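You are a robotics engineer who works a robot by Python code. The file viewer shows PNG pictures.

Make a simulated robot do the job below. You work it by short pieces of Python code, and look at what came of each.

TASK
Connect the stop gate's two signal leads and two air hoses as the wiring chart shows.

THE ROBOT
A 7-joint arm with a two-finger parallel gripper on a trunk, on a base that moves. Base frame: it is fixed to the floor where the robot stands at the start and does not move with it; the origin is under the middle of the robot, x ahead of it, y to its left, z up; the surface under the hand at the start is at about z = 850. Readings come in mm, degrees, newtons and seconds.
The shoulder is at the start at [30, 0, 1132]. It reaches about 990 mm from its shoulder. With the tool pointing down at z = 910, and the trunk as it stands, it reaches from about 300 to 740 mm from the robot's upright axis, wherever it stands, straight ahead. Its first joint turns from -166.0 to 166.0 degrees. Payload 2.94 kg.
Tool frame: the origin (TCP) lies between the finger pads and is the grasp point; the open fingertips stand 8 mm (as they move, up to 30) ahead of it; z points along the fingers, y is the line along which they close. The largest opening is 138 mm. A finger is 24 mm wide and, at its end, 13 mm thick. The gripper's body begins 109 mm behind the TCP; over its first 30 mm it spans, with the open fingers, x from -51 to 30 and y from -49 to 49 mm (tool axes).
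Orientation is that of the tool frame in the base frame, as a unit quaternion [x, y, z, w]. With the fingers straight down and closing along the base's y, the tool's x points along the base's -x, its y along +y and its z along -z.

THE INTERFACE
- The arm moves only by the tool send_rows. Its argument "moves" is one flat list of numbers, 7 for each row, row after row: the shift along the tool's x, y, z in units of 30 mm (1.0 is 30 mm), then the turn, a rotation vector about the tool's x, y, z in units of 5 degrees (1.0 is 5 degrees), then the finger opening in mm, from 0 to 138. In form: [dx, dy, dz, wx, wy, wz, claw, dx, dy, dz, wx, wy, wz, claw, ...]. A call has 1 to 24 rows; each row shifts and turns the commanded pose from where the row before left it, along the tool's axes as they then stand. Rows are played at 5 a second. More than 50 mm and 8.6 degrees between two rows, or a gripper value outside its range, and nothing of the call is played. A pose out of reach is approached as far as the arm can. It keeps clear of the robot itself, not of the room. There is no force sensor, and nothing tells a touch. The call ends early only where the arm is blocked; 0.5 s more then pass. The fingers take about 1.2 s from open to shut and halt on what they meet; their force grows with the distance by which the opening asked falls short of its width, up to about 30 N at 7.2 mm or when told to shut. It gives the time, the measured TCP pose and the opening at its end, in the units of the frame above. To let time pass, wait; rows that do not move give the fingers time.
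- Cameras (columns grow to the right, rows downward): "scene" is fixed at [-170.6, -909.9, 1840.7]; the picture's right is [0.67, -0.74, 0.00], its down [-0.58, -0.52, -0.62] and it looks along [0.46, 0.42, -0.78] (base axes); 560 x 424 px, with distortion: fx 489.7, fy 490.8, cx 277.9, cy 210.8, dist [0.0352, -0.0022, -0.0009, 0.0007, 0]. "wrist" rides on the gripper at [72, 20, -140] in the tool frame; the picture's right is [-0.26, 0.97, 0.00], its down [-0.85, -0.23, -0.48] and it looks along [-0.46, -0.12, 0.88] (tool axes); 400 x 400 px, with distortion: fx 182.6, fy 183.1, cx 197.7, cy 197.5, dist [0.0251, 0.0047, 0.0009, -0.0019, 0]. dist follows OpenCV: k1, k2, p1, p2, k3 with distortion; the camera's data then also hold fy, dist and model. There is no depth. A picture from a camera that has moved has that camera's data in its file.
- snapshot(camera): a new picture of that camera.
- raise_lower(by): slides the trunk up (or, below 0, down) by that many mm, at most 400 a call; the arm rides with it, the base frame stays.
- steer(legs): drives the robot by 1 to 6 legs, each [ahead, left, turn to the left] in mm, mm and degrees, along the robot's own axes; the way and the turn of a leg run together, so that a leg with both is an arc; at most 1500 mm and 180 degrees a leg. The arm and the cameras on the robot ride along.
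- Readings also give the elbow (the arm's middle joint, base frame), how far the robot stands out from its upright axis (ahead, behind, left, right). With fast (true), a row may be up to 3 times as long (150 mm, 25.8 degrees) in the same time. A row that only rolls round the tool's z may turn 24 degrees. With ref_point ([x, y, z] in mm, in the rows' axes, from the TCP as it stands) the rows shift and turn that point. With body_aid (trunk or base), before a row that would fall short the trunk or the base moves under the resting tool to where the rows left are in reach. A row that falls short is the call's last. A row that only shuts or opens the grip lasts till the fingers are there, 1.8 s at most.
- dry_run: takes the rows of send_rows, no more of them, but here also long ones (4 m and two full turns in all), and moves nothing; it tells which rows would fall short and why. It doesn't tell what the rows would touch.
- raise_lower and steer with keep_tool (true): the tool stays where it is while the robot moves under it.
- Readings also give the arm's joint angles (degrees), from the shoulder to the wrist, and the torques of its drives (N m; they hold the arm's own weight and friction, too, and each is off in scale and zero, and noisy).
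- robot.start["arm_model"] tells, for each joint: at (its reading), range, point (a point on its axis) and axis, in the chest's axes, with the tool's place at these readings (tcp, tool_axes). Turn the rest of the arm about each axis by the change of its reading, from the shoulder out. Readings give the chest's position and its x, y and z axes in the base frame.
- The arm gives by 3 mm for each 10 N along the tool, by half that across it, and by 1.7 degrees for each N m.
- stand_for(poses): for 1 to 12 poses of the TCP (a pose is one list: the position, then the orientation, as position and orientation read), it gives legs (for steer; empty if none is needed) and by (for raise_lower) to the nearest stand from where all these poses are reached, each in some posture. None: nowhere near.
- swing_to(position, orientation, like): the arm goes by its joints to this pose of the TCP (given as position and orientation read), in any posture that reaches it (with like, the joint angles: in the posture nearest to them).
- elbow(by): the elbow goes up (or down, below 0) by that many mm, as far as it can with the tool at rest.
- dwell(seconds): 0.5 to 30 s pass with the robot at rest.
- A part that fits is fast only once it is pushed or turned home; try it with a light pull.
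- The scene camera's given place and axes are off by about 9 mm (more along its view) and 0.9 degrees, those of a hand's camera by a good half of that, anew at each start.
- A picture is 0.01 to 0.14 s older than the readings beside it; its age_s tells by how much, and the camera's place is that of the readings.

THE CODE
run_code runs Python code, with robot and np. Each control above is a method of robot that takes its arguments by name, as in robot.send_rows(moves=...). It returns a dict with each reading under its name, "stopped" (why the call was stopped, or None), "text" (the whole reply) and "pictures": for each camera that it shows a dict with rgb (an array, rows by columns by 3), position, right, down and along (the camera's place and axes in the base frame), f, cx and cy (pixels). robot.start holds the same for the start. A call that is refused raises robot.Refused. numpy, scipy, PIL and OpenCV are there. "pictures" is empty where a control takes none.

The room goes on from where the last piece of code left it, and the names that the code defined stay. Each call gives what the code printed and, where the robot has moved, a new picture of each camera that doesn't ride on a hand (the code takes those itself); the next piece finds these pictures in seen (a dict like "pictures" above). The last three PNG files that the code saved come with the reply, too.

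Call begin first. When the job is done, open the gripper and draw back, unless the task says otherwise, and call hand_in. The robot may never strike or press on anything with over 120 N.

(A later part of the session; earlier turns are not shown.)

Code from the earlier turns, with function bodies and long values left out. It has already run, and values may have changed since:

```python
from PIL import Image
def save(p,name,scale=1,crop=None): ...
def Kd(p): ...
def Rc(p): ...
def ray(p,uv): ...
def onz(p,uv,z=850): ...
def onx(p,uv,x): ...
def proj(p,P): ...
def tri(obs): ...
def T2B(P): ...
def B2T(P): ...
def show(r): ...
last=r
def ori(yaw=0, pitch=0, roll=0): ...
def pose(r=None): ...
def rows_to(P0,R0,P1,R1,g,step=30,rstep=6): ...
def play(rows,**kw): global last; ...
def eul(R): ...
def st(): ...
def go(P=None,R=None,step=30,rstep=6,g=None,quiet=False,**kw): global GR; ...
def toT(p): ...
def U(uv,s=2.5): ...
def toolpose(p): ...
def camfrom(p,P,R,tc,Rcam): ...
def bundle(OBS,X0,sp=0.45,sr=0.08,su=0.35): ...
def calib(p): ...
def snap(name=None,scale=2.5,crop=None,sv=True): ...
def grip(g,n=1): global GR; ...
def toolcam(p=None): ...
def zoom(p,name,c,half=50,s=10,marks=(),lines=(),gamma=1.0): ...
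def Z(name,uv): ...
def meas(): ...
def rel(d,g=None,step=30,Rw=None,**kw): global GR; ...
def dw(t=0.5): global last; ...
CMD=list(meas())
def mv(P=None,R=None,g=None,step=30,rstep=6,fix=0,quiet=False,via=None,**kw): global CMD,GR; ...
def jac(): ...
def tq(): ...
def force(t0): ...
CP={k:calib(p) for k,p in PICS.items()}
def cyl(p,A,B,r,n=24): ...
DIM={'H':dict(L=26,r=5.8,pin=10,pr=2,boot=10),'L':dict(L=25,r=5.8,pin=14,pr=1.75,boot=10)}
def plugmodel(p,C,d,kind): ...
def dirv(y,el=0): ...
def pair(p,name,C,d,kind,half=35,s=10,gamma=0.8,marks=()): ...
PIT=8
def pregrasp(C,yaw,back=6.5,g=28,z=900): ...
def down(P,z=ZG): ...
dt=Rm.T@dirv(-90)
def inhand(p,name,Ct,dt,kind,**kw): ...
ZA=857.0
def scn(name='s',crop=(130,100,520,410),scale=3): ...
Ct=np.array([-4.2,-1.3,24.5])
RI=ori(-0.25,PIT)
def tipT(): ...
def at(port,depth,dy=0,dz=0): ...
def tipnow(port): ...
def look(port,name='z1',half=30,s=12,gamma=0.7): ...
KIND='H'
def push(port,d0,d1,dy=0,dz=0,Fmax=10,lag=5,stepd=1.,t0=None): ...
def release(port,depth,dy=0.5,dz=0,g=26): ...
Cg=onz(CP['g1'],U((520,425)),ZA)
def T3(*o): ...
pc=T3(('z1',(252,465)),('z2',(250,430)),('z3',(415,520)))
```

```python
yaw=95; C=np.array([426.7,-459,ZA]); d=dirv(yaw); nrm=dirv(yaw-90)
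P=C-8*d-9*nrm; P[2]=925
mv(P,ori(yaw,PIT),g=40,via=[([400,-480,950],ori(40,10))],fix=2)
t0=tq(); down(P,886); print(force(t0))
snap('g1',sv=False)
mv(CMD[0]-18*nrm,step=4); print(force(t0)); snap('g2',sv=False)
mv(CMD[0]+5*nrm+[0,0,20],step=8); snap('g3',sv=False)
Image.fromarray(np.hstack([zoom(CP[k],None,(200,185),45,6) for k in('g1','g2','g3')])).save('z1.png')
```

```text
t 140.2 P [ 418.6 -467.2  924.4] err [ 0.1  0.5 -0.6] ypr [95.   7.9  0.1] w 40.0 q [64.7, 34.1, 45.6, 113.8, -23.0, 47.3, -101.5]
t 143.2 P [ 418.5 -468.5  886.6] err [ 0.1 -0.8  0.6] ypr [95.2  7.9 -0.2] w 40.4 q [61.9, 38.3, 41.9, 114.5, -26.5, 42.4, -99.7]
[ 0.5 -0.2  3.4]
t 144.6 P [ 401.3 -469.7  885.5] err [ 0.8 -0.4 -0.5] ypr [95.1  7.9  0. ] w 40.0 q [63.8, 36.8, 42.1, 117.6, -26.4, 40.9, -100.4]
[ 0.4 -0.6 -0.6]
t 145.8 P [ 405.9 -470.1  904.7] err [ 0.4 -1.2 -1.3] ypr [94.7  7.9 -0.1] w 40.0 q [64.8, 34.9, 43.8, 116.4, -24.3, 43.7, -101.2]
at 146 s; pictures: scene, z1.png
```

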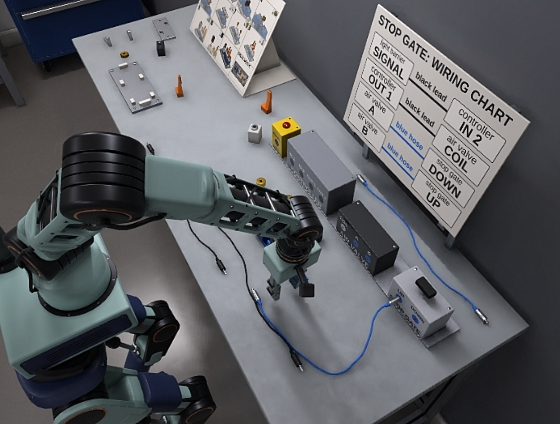

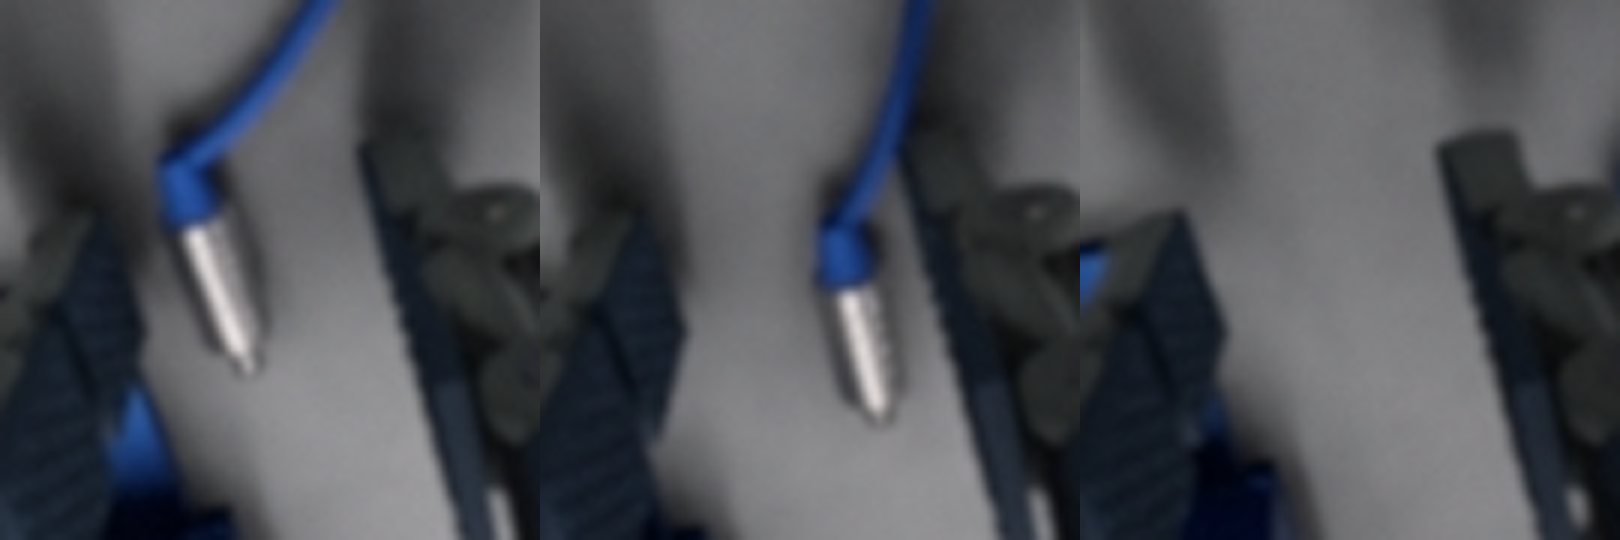

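```python
mv([360,-450,925],ori(95,PIT),g=60,via=[([400,-468,930],None)]); snap('g1'); scn()
```

```text
t 146.8 P [ 361.9 -449.1  922.8] err [ 1.9  0.9 -2.2] ypr [94.7  7.8 -0.2] w 60.0 q [71.0, 27.1, 48.0, 125.7, -20.1, 41.0, -103.9]
at 147 s; pictures: scene, g1.png, s.png
```

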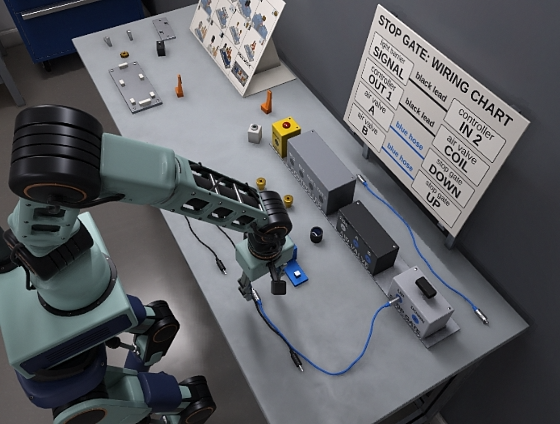

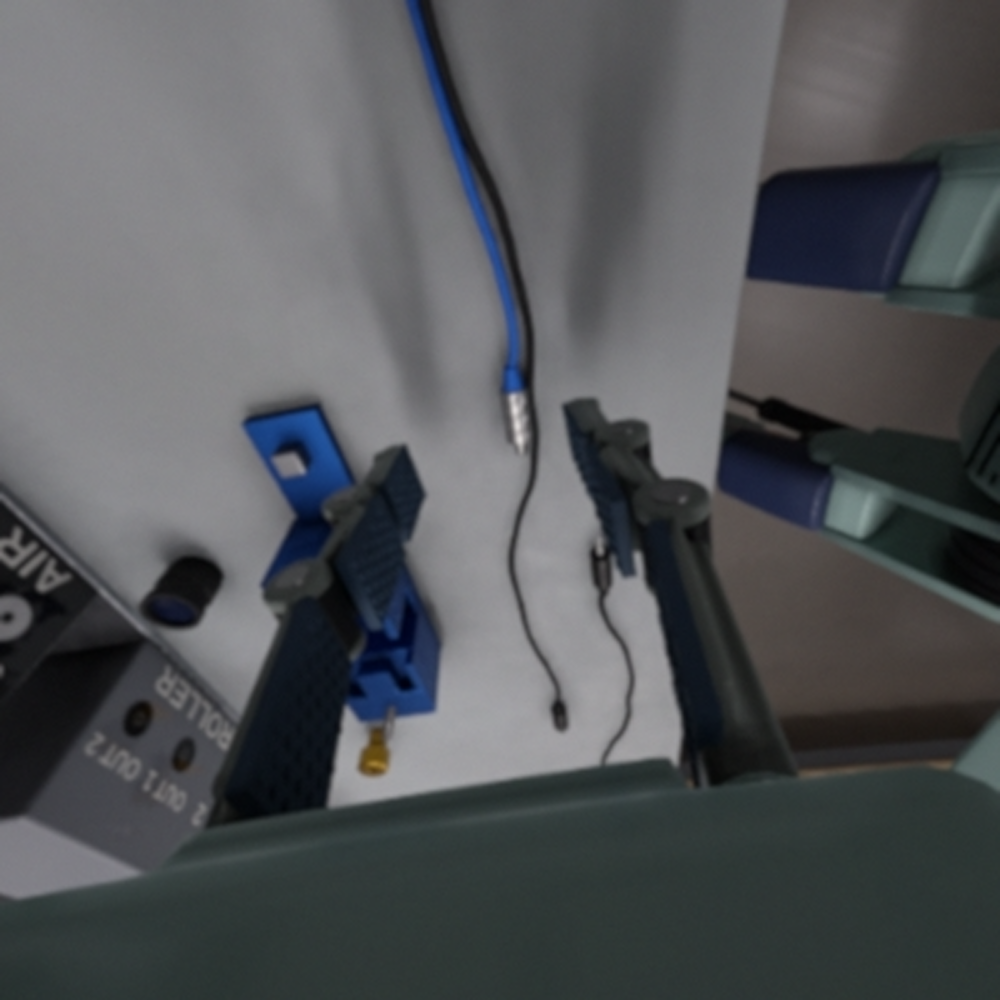

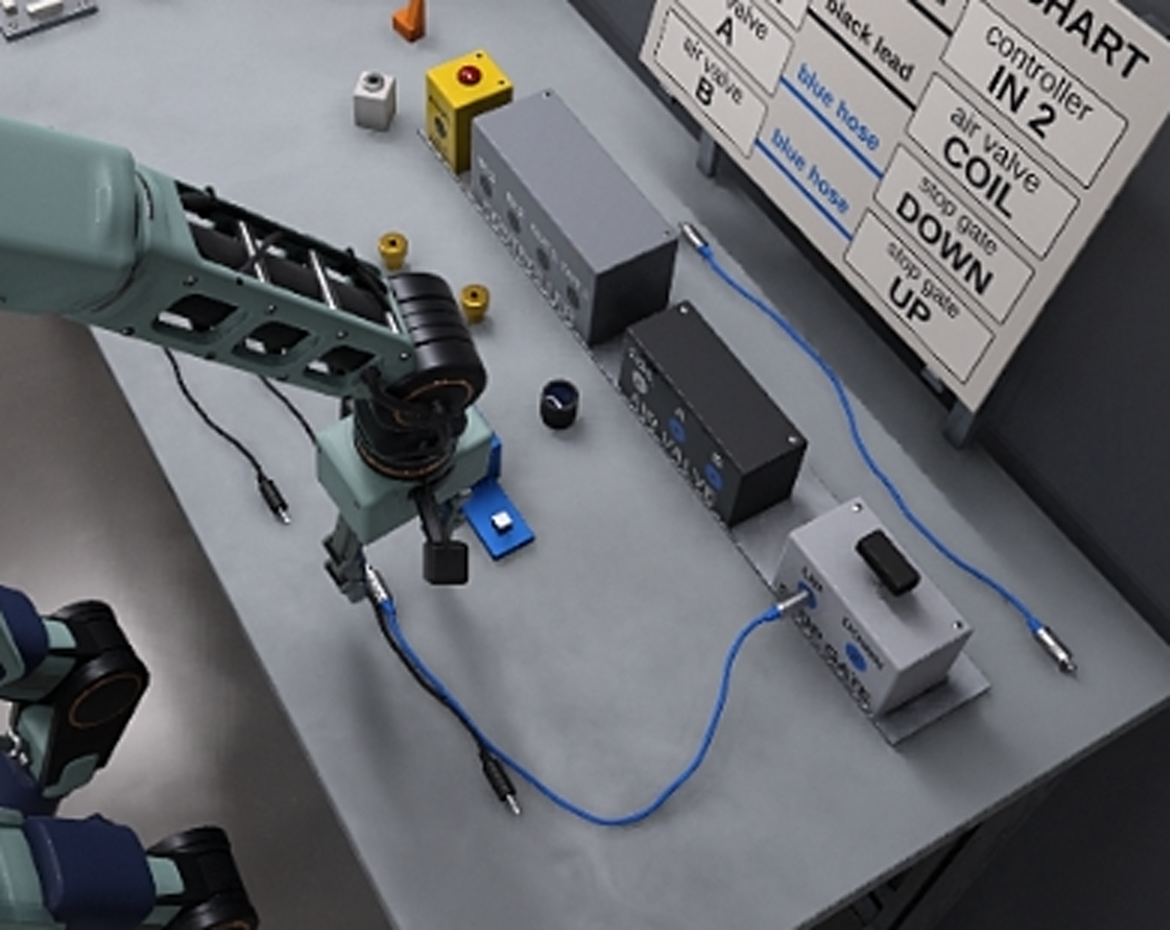

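```python
zoom(CP['g1'],'z1',U((517,415)),30,12)
print('plate corner now',onz(CP['g1'],U((320,406)),856),onz(CP['g1'],U((246,421)),856))
a=onz(CP['g1'],U((514,388)),ZA); b=onz(CP['g1'],U((522,456)),ZA); print(a,b,np.linalg.norm(a-b))
yaw=np.degrees(np.arctan2(*(b-a)[1::-1])); d=dirv(yaw); C=a+13.5*d; print(yaw,C)
P=pregrasp(C,yaw,g=28,z=900); snap('g2',sv=False); pair(CP['g2'],'z2',C,d,'H')
```

```text
z1 origin 176 136 s 12
plate corner now [ 437.9 -460.2  856. ] [ 473.6 -459.4  856. ]
[ 349.9 -452.6  857. ] [ 351.6 -416.5  857. ] 36.092350115340125
87.40534546106454 [ 350.5 -439.1  857. ]
t 148.7 P [ 349.8 -446.   900.7] err [-0.4 -0.4  0.7] ypr [87.7  7.9 -0.1] w 28.0 q [69.0, 27.7, 44.2, 129.1, -20.7, 35.4, -97.4]
z2 origin 162 140 s 10
at 149 s; pictures: scene, z1.png, z2.png
```

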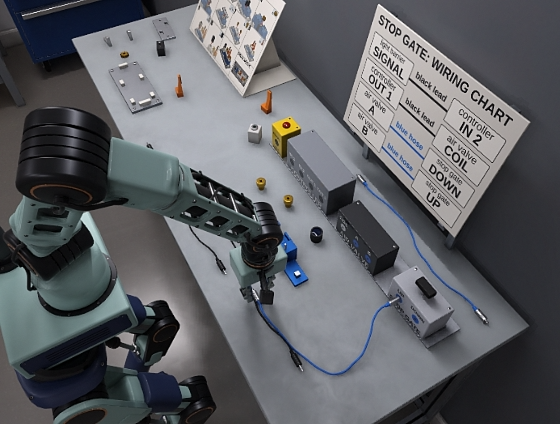

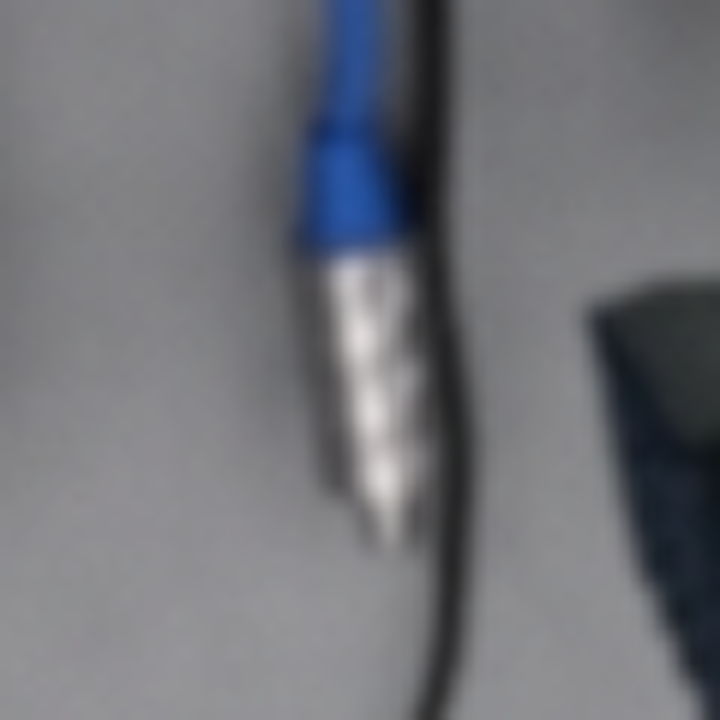

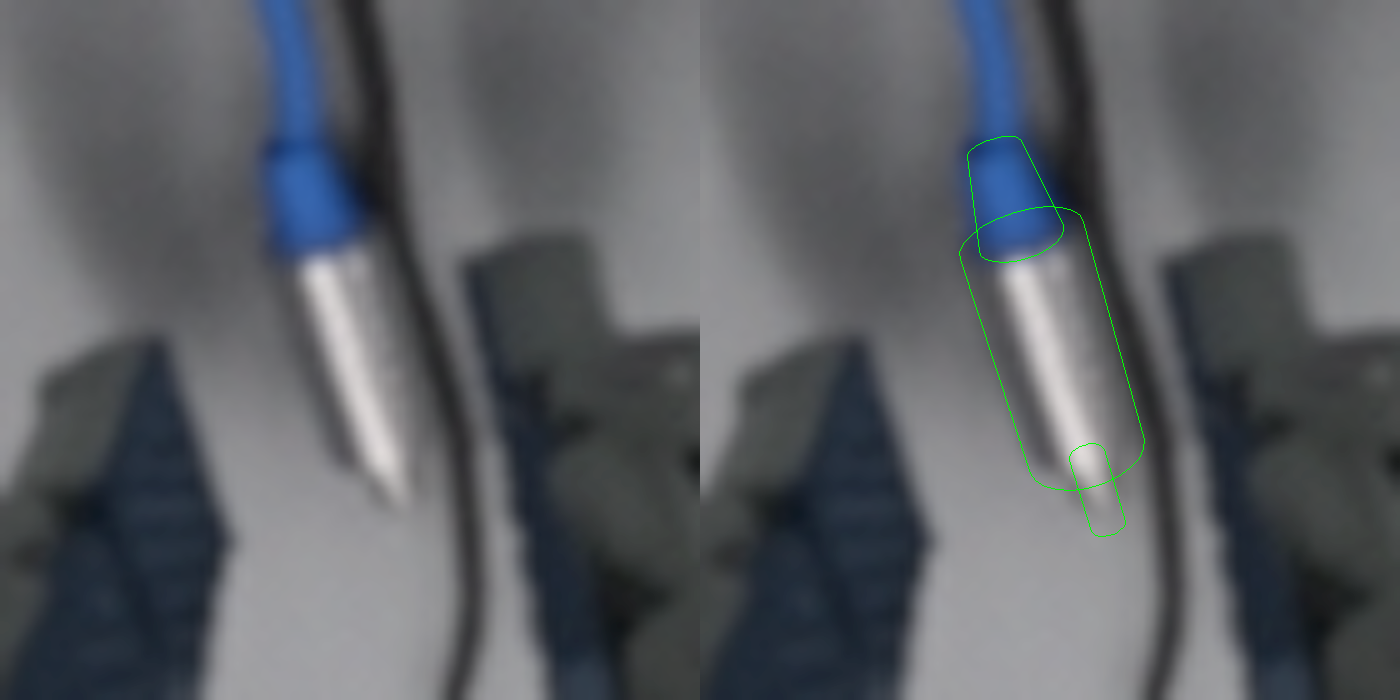

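```python
DIM['H'].update(L=25.5,pin=9)
t0=tq(); down(P,887.5); print(force(t0))
mv(CMD[0]+32*dirv(yaw-90),step=4); print(force(t0)); snap('g2')
zoom(CP['g2'],'z1',(198,183),35,10)
```

```text
t 150.8 P [ 350.7 -445.2  887.9] err [0.5 0.4 0.4] ypr [87.1  8.1  0.5] w 28.0 q [67.0, 29.7, 42.1, 128.8, -22.2, 34.2, -95.7]
[ 0.6  0.  -1.1]
t 152.8 P [ 382.8 -447.   887.2] err [ 0.6  0.1 -0.3] ypr [87.1  8.1  0.5] w 28.0 q [63.0, 32.7, 40.9, 123.3, -22.9, 36.8, -93.7]
[ 0.   0.3 -2.9]
z1 origin 163 148 s 10
at 153 s; pictures: scene, g2.png, z1.png
```

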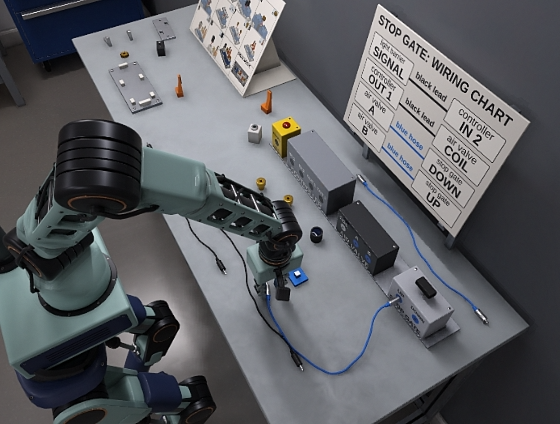

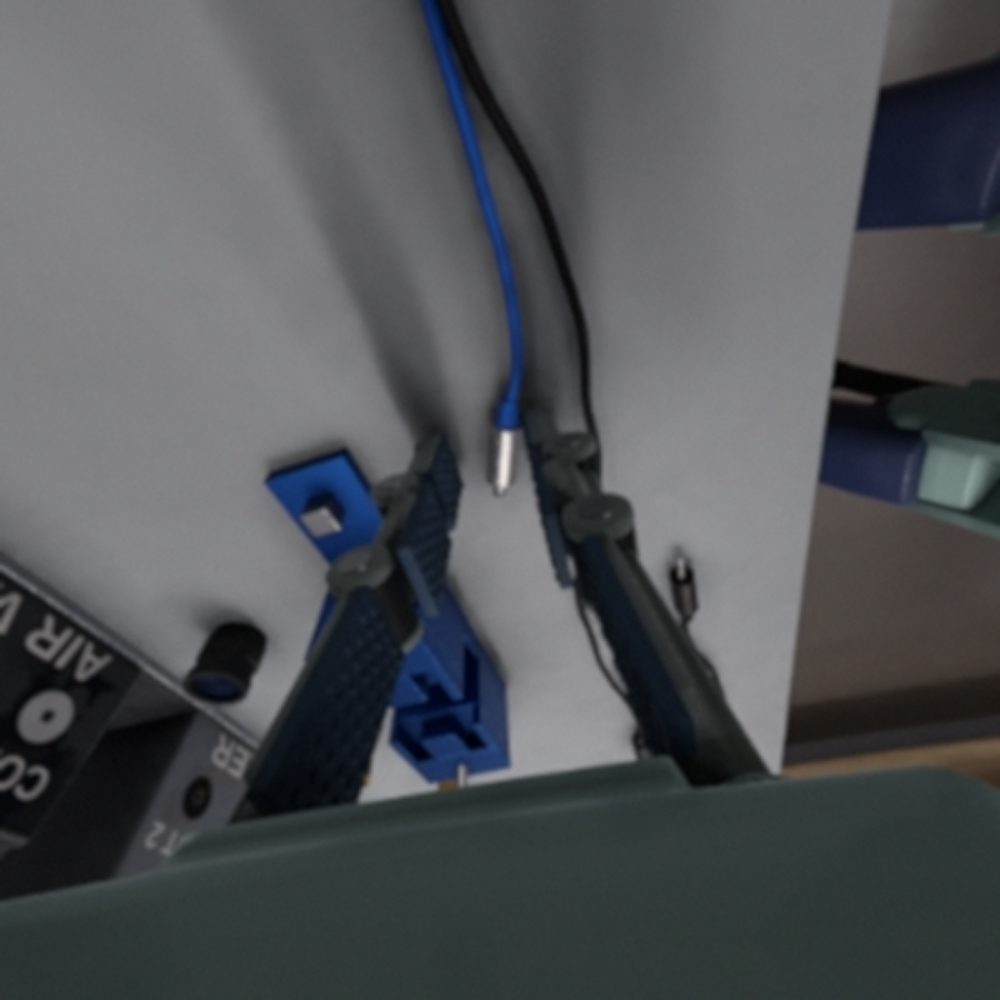

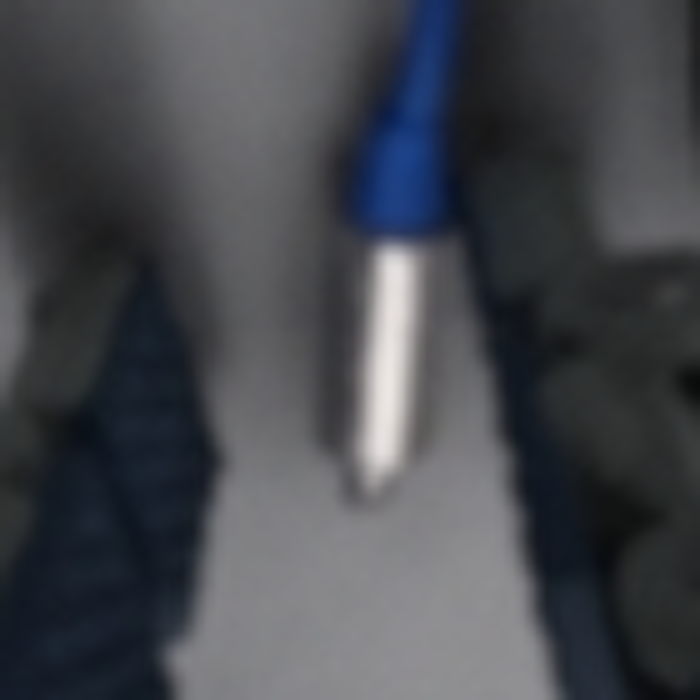

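```python
def plugfrom(p,uv_back,uv_front,kind,z=None):
    a=onz(p,uv_back,z or ZA); b=onz(p,uv_front,z or ZA); yaw=np.degrees(np.arctan2(*(b-a)[1::-1]))
    C=a+DIM[kind]['L']/2*dirv(yaw); print('back',a,'front',b,'len %.1f yaw %.1f'%(np.linalg.norm(b-a),yaw),'C',C); return C,yaw
C,yaw=plugfrom(CP['g2'],Z('z1',(397,205)),Z('z1',(368,500)),'H')
P=C-6*dirv(yaw)+2*dirv(yaw-90); P[2]=887.5
mv(P,ori(yaw+3,PIT),step=4,rstep=3); t0=tq(); down(P,882); print(force(t0))
snap('g3',sv=False); pair(CP['g3'],'z1',C,dirv(yaw),'H')
```

```text
back [ 374.3 -452.6  857. ] front [ 387.6 -419.9  857. ] len 35.2 yaw 67.9 C [ 379.1 -440.7  857. ]
t 154.3 P [ 379.5 -446.9  887.7] err [0.8 0.1 0.2] ypr [70.7  8.2  0.2] w 28.0 q [61.7, 29.8, 37.7, 126.0, -18.2, 32.3, -82.2]
t 156.6 P [ 378.1 -447.6  882.4] err [-0.6 -0.5  0.4] ypr [70.8  8.   0.1] w 28.0 q [61.0, 30.4, 36.7, 126.2, -19.1, 31.2, -81.7]
[ 0.3 -0.5 -2.3]
z1 origin 164 148 s 10
at 157 s; pictures: scene, z1.png
```

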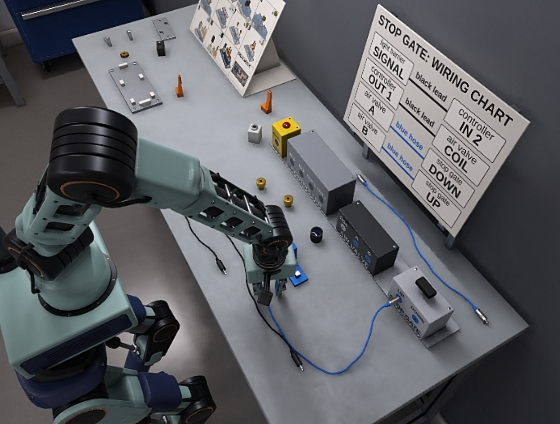

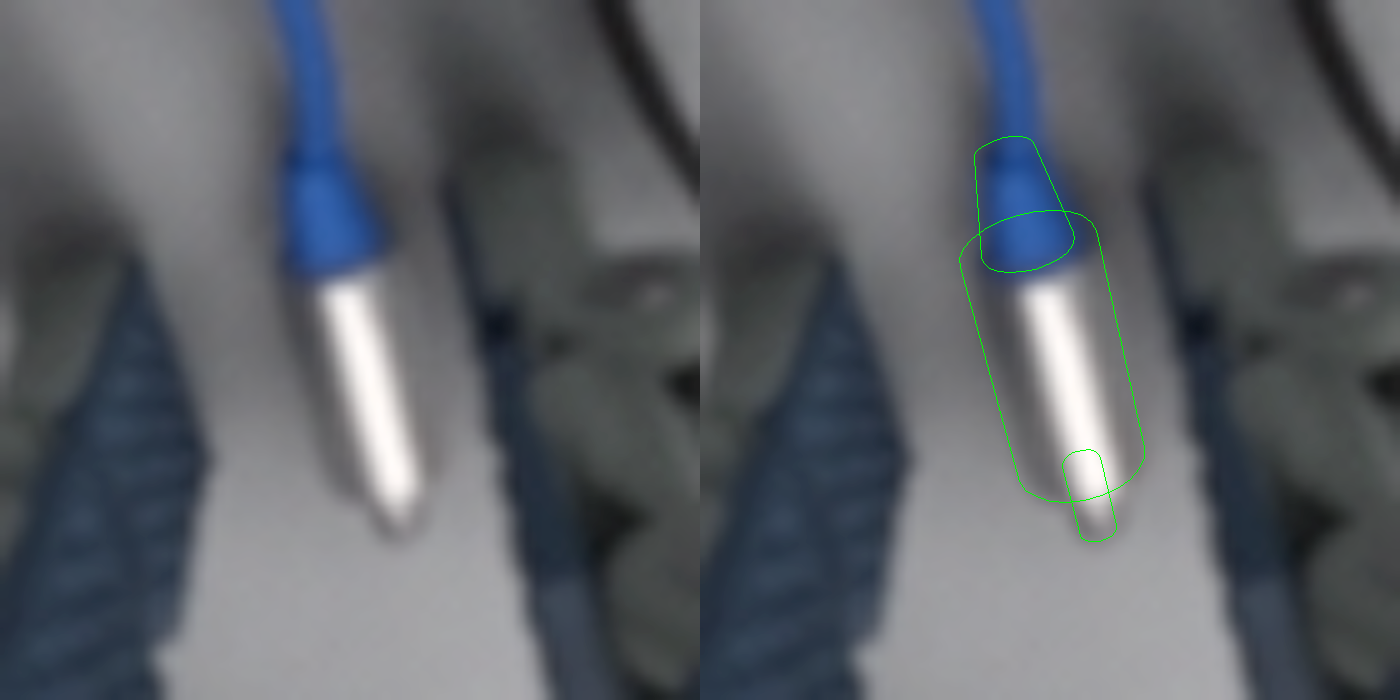

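```python
mv(CMD[0]+[0,0,-1],quiet=True)
def take(C,kind,y=-1.3):
    global Ct,dt,KIND
    KIND=kind
    grip(0,2); g4=snap('g4',sv=False); Pm,Rm=g4['tool']
    Ct=Rm.T@(np.array([C[0],C[1],ZA])-Pm); Ct[1]=y
    dt=-Rm[:,0].copy(); dt[2]=0; dt=Rm.T@(dt/np.linalg.norm(dt)); dt[1]=0
    print('w',last['gripper_width'],'Ct',Ct,'dt',np.round(dt,3).tolist(),Pm)
    mv(CMD[0]+[0,0,25],step=10); g5=snap('g5',sv=False)
    inhand(g5,'z2',Ct,dt,kind,half=30,s=12)
take(C,'H')
```

```text
w 12.8 Ct [-3.3 -1.3 24.7] dt [-0.99, 0.0, 0.138] [ 378.8 -447.7  881. ]
t 159.0 P [ 379.3 -445.8  905.1] err [ 0.5  1.2 -0.9] ypr [70.9  7.9  0. ] w 0.0 q [63.2, 27.3, 39.6, 126.0, -16.3, 34.5, -83.4]
z2 origin 167 155 s 12
at 159 s; pictures: scene, z2.png
```

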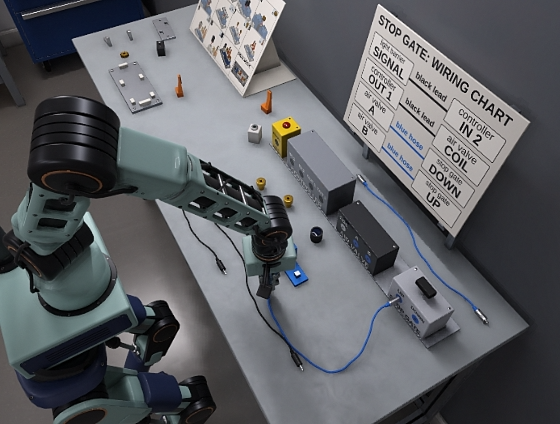

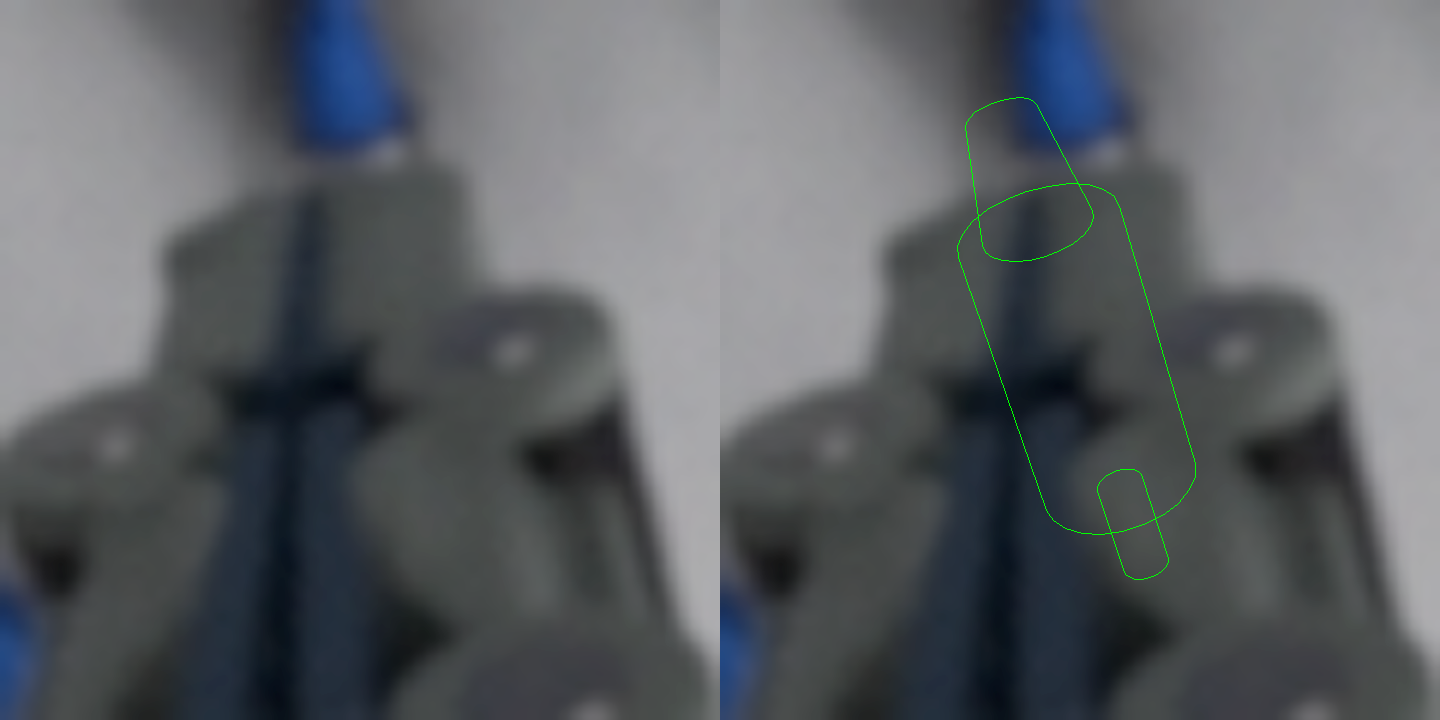

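```python
zoom(CP['g4'],'z1',(197,185),35,10,gamma=0.7)
mv(CMD[0]+[0,0,5],g=40); grip(40); snap('g1'); zoom(CP['g1'],'z2',(197,175),35,10,gamma=0.7);
```

```text
z1 origin 162 150 s 10
t 159.8 P [ 379.9 -446.4  910.6] err [ 1.2  0.6 -0.4] ypr [70.8  7.9  0. ] w 40.1 q [63.7, 26.6, 40.2, 125.8, -15.6, 35.3, -83.8]
z2 origin 162 140 s 10
at 160 s; pictures: scene, z1.png, g1.png, z2.png
```

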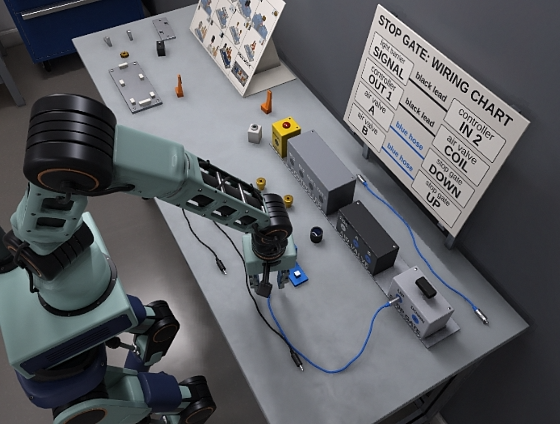

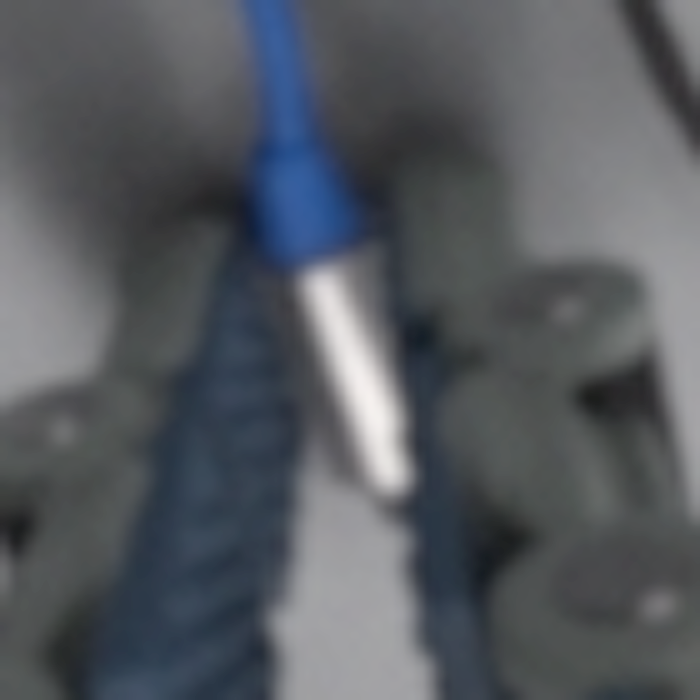

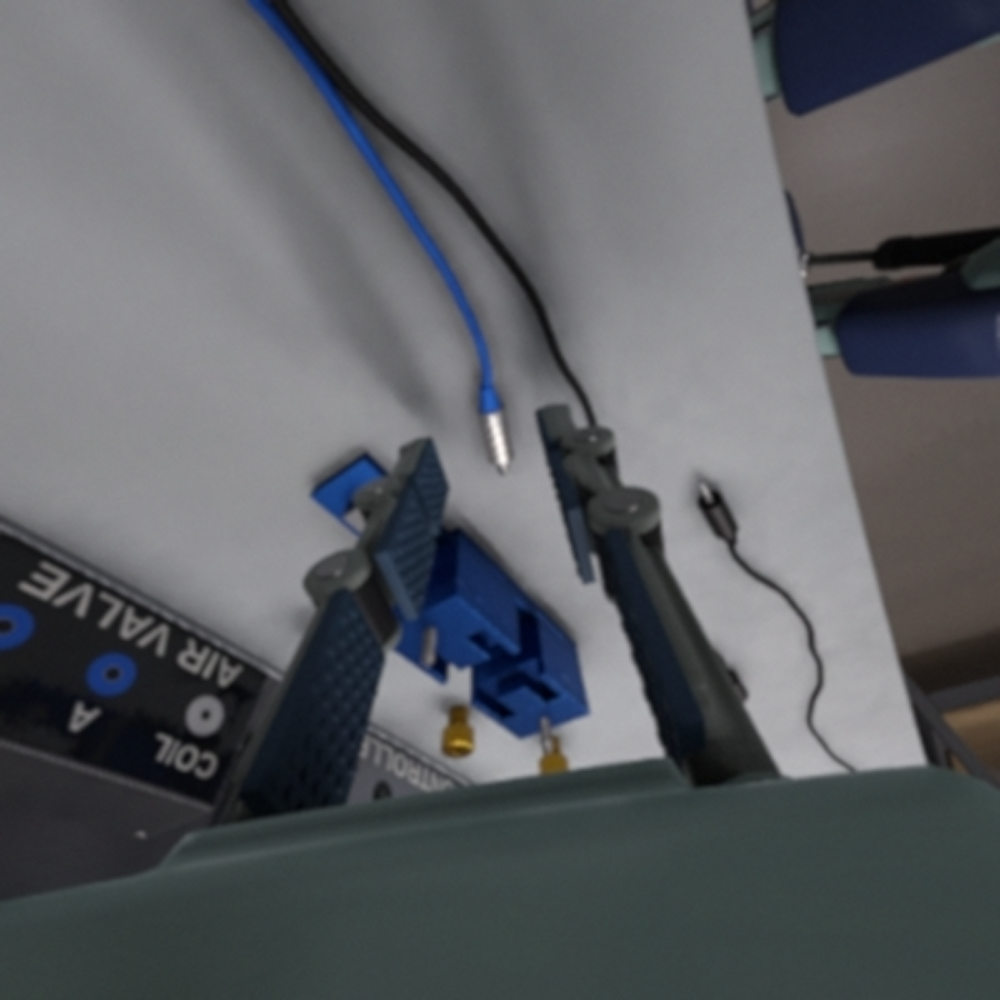

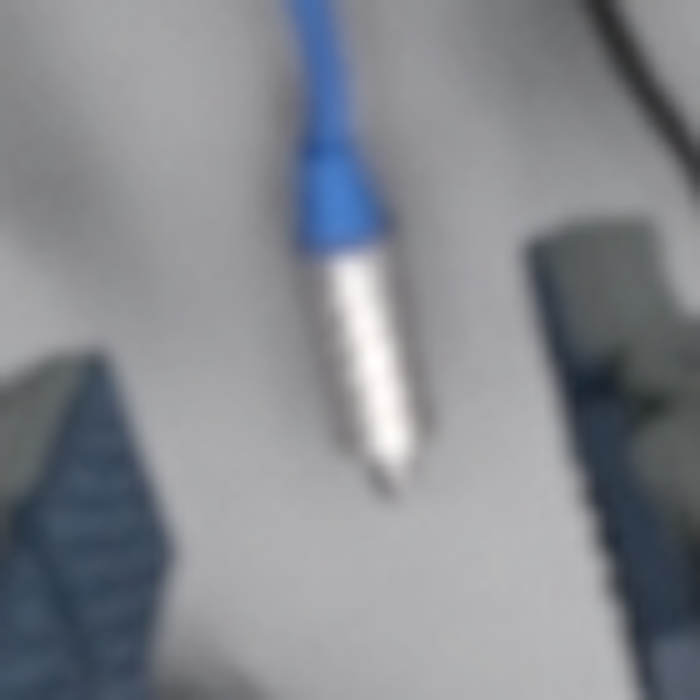

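```python
PIT=3; RI=ori(-0.25,PIT)
C,yaw=plugfrom(CP['g1'],Z('z2',(342,218)),Z('z2',(388,492)),'H')
def touchdown(P,zlo=875,Fz=4):
    mv([P[0],P[1],884],step=6,fix=1,quiet=True); mv([P[0],P[1],882],step=2,quiet=True); t0=tq()
    for z in np.arange(881,zlo-.1,-1.):
        mv([P[0],P[1],z],quiet=True); F=force(t0); Pm=meas()[0]; print(z,Pm,F)
        if F[2]>Fz and z<880: break
    return t0
P=pregrasp(C,yaw,back=3.5,g=22,z=895); t0=touchdown(P)
snap('g3',sv=False); pair(CP['g3'],'z1',C,dirv(yaw),'H')
```

```text
back [ 377.4 -449.3  857. ] front [ 393. -417.  857.] len 35.8 yaw 64.2 C [ 383.  -437.8  857. ]
t 161.8 P [ 380.7 -441.3  895.1] err [-0.7 -0.3  0.1] ypr [64.5  2.8  0.2] w 21.8 q [53.1, 26.2, 32.7, 126.9, -20.9, 32.4, -69.3]
881.0 [ 381.6 -441.1  881.9] [ 0.  0. -0.]
880.0 [ 381.7 -441.6  880.6] [ 0.1 -0.2  0.9]
879.0 [ 381.6 -441.6  880.7] [ 0.3 -0.4  0. ]
878.0 [ 380.3 -441.6  879.4] [0.4 0.3 0.9]
877.0 [ 380.6 -441.7  879.3] [-0.9  0.8  4.4]
z1 origin 162 150 s 10
at 166 s; pictures: scene, z1.png
```

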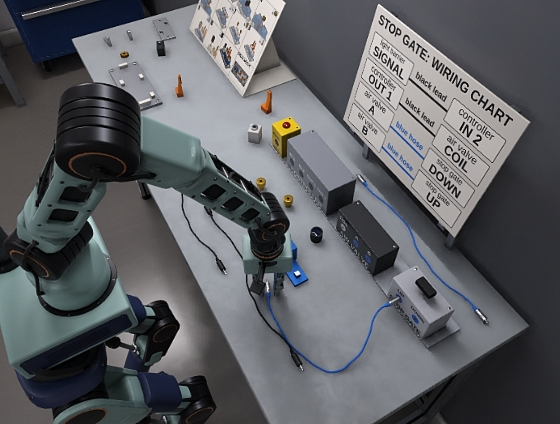

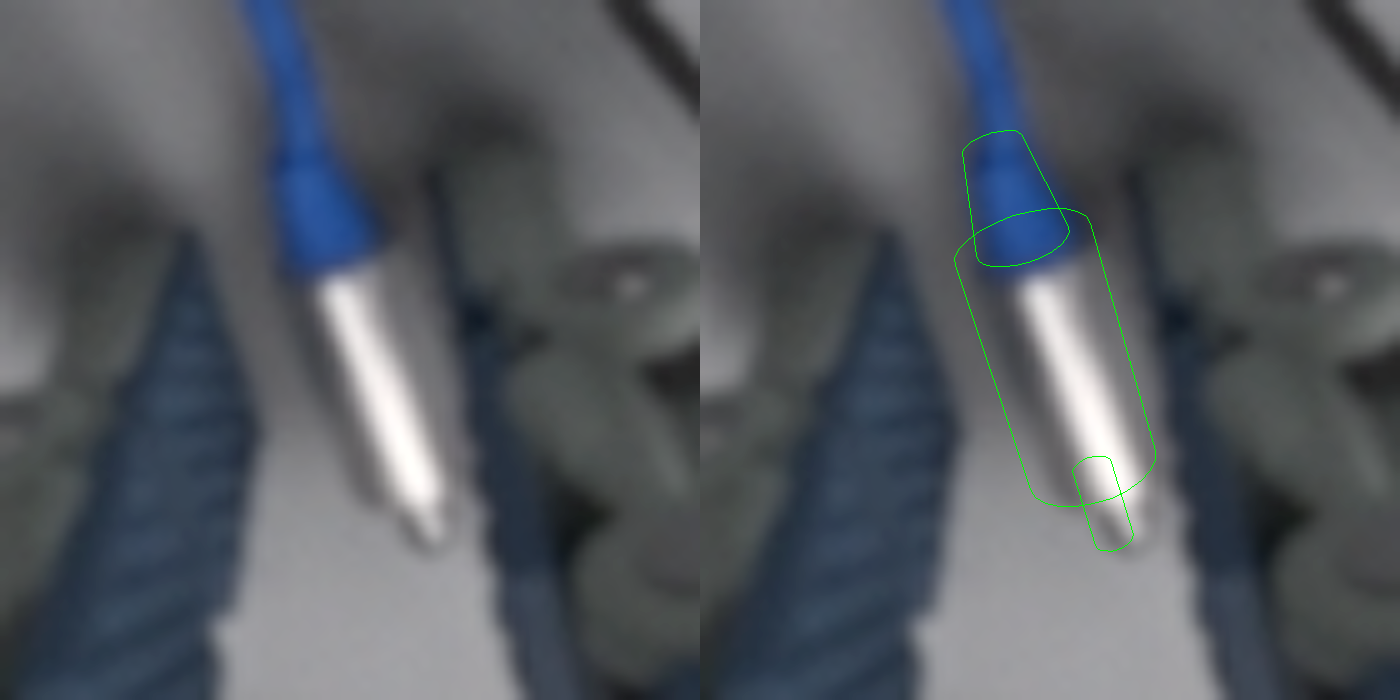

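```python
mv(CMD[0]+[0,0,0.7],quiet=True); grip(10); take(C+0.7*dirv(yaw),'H')
```

```text
w 12.5 Ct [-4.7 -1.3 22.3] dt [-0.998, 0.0, 0.055] [ 381.3 -442.8  879. ]
t 168.6 P [ 381.9 -441.3  904.1] err [ 0.5 -0.4  1.4] ypr [64.1  3.2  0.1] w 12.5 q [54.2, 25.0, 33.7, 126.8, -19.2, 33.3, -70.4]
z2 origin 167 157 s 12
at 169 s; pictures: scene, z2.png
```

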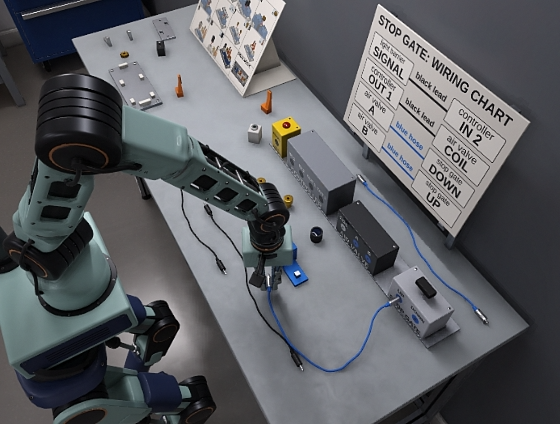

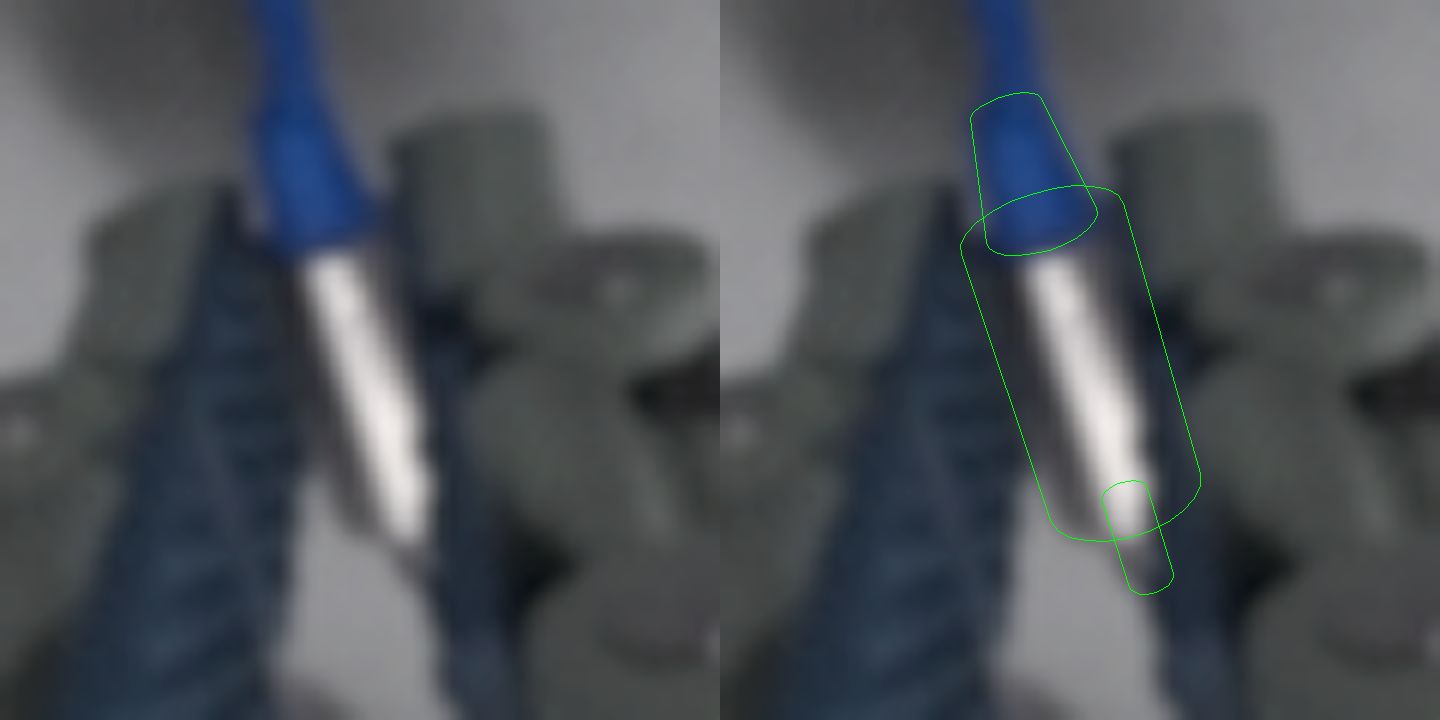

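```python
mv(at('B',-25),RI,via=[([385,-460,945],ori(60,PIT)),([430,-505,945],ori(30,PIT)),([500,-505,930],RI)],step=15,fix=1)
mv(at('B',-4),RI,step=6,fix=2); look('B'); scn()
```

```text
t 173.6 P [ 552.7 -499.6  916.7] err [ 0.7 -0.4 -1.1] ypr [-0.6  2.9  0.1] w 12.5 q [33.6, 40.3, 16.5, 90.9, -12.9, 48.0, -11.6]
t 175.7 P [ 573.1 -499.5  917.7] err [ 0.1 -0.4 -0.1] ypr [ 0.   3.2 -0.1] w 12.5 q [32.2, 42.7, 16.3, 86.4, -13.2, 49.6, -11.4]
z1 origin 169 164 s 12
tip-port [-3.8 -0.3 -0. ]
at 176 s; pictures: scene, z1.png, s.png
```

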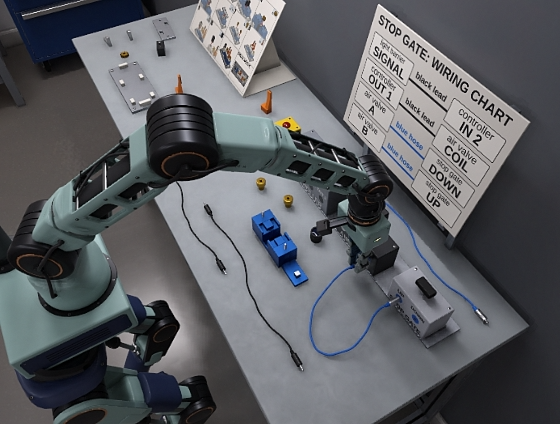

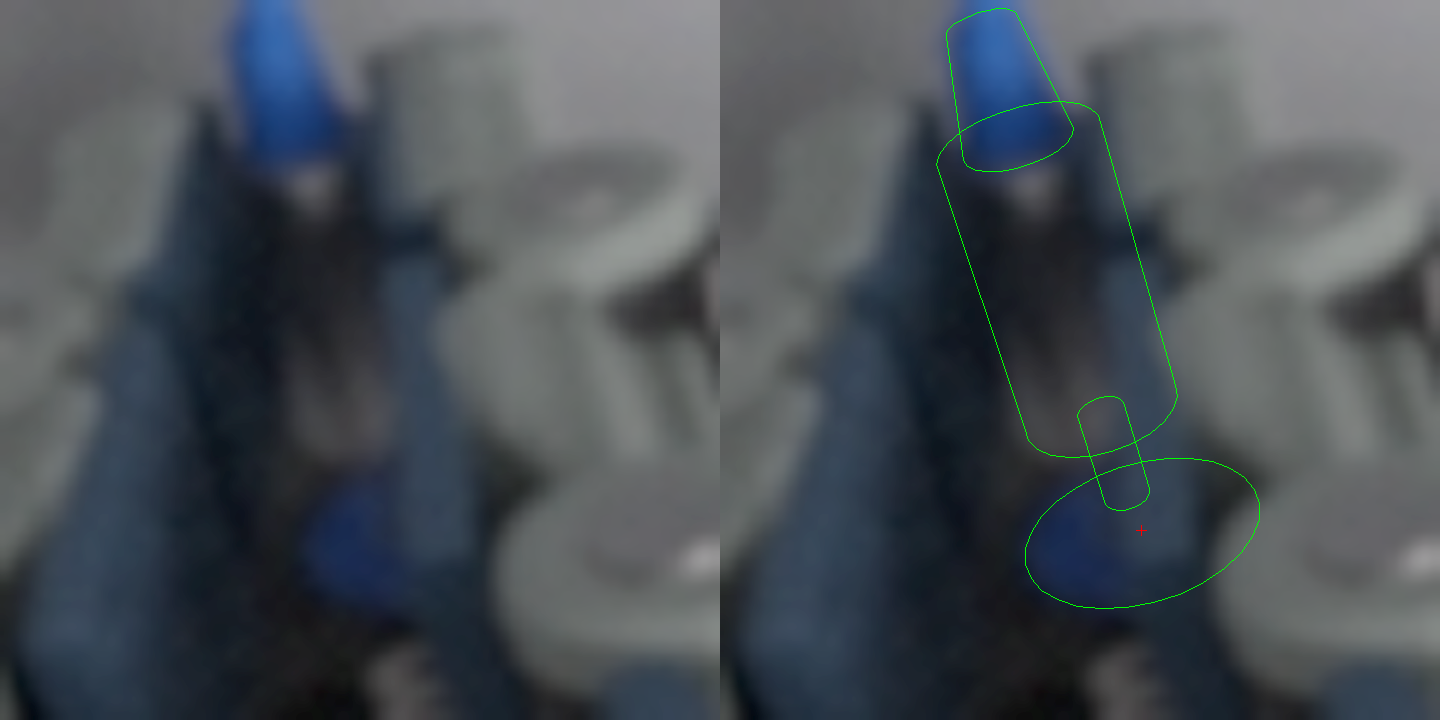

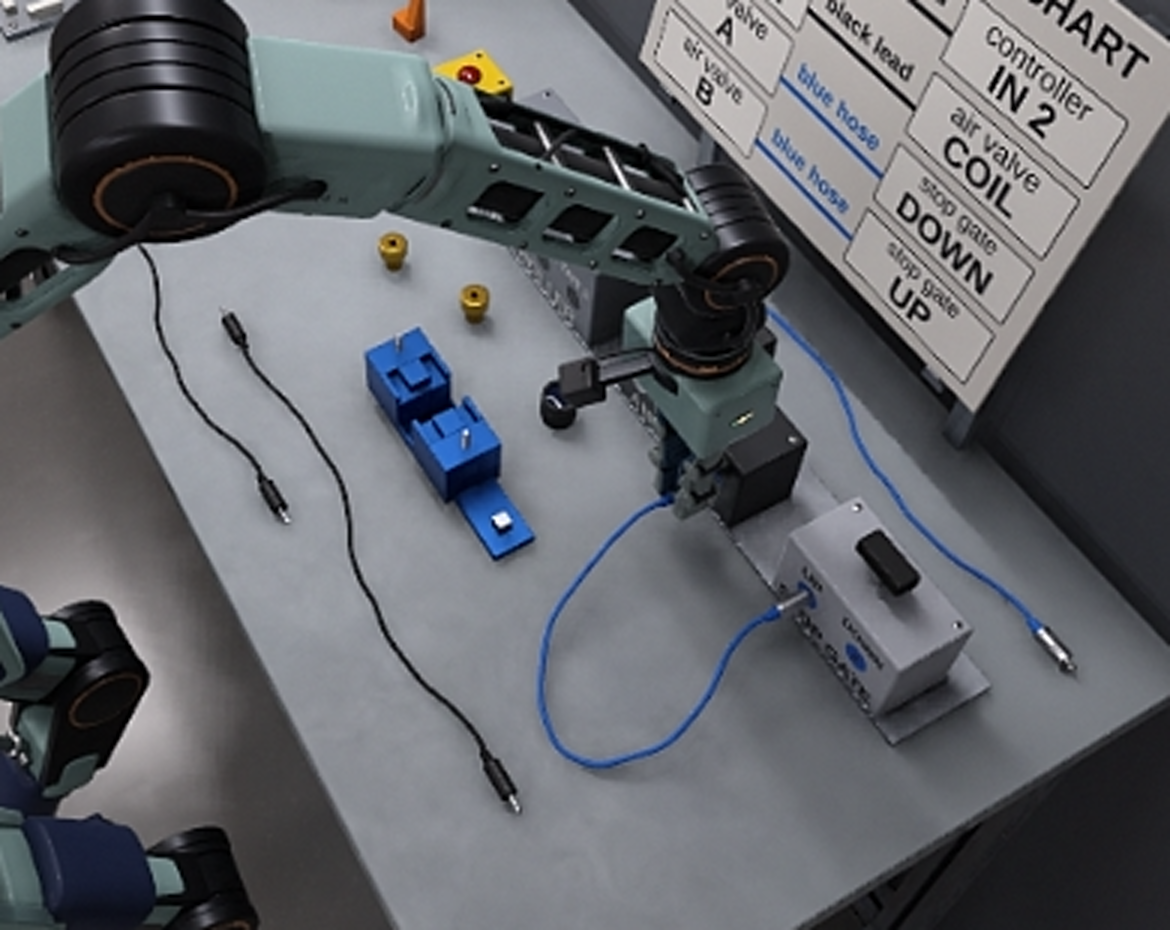

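```python
t0=push('B',-2,16,dy=0.3,dz=0,Fmax=14,lag=8); look('B')
```

```text
-2.0 tip [-2.6 -0.8 -0.4] F [-0.1 -0.1  0.7] ypr [-0.1  3.3 -0.1] w 12.5
-1.0 tip [-2.1 -0.8 -0.9] F [-0.3 -0.1  0.7] ypr [ 0.   3.2 -0.2] w 12.5
0.0 tip [ 0.1  0.  -0. ] F [-1.7  0.7  1.7] ypr [ 0.   3.3 -0.1] w 12.5
1.0 tip [ 0.2  0.  -0. ] F [-1.8  1.2  0.6] ypr [ 0.   3.1 -0.1] w 12.5
2.0 tip [ 1.4  0.5 -0. ] F [-3.   1.9  1.7] ypr [0.1 3.1 0.1] w 12.5
3.0 tip [ 1.5 -0.3  0. ] F [-4.1  1.5  1.8] ypr [ 0.   3.  -0.1] w 12.5
4.0 tip [ 1.6 -0.3  0. ] F [-4.4  2.   1.6] ypr [ 0.   3.  -0.1] w 12.5
5.0 tip [ 2.9  0.  -0.1] F [-6.   1.9  2.3] ypr [-0.  3.  0.] w 12.5
6.0 tip [ 2.9 -0.  -1.1] F [-6.6  3.4  2.3] ypr [0.2 2.8 0.1] w 12.5
7.0 tip [ 3.  -0.  -1.1] F [-7.1  3.5  2.9] ypr [0.2 2.8 0.1] w 12.5
8.0 tip [ 3.7 -0.2 -0.5] F [-8.1  2.9  2.9] ypr [0.1 2.8 0.1] w 12.5
9.0 tip [ 3.1 -0.  -0.8] F [-9.9  3.3  3. ] ypr [0.1 2.7 0.1] w 12.5
10.0 tip [ 3.9  0.1 -0.3] F [-11.    2.9   3. ] ypr [-0.   2.7  0.1] w 12.5
11.0 tip [ 4.   0.2 -0.3] F [-11.4   2.5   3.1] ypr [-0.   2.7  0.1] w 12.5
12.0 tip [ 7.4  0.3 -0.4] F [-9.   2.6  2.6] ypr [-0.   2.8  0.1] w 12.5
13.0 tip [ 8.3 -0.2 -1.6] F [-9.2  3.3  3.1] ypr [0.1 2.8 0.1] w 12.5
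14.0 tip [ 9.2  0.2 -1.3] F [-11.9   3.5   3.4] ypr [0.1 2.6 0.2] w 12.5
15.0 tip [ 9.2  0.1 -1.3] F [-11.9   3.5   3.7] ypr [0.1 2.7 0.1] w 12.5
16.0 tip [ 9.2  0.2 -1.3] F [-13.2   4.    5.2] ypr [0.1 2.7 0.1] w 12.5
z1 origin 169 164 s 12
tip-port [ 9.2  0.2 -1.3]
at 183 s; pictures: scene, z1.png
```

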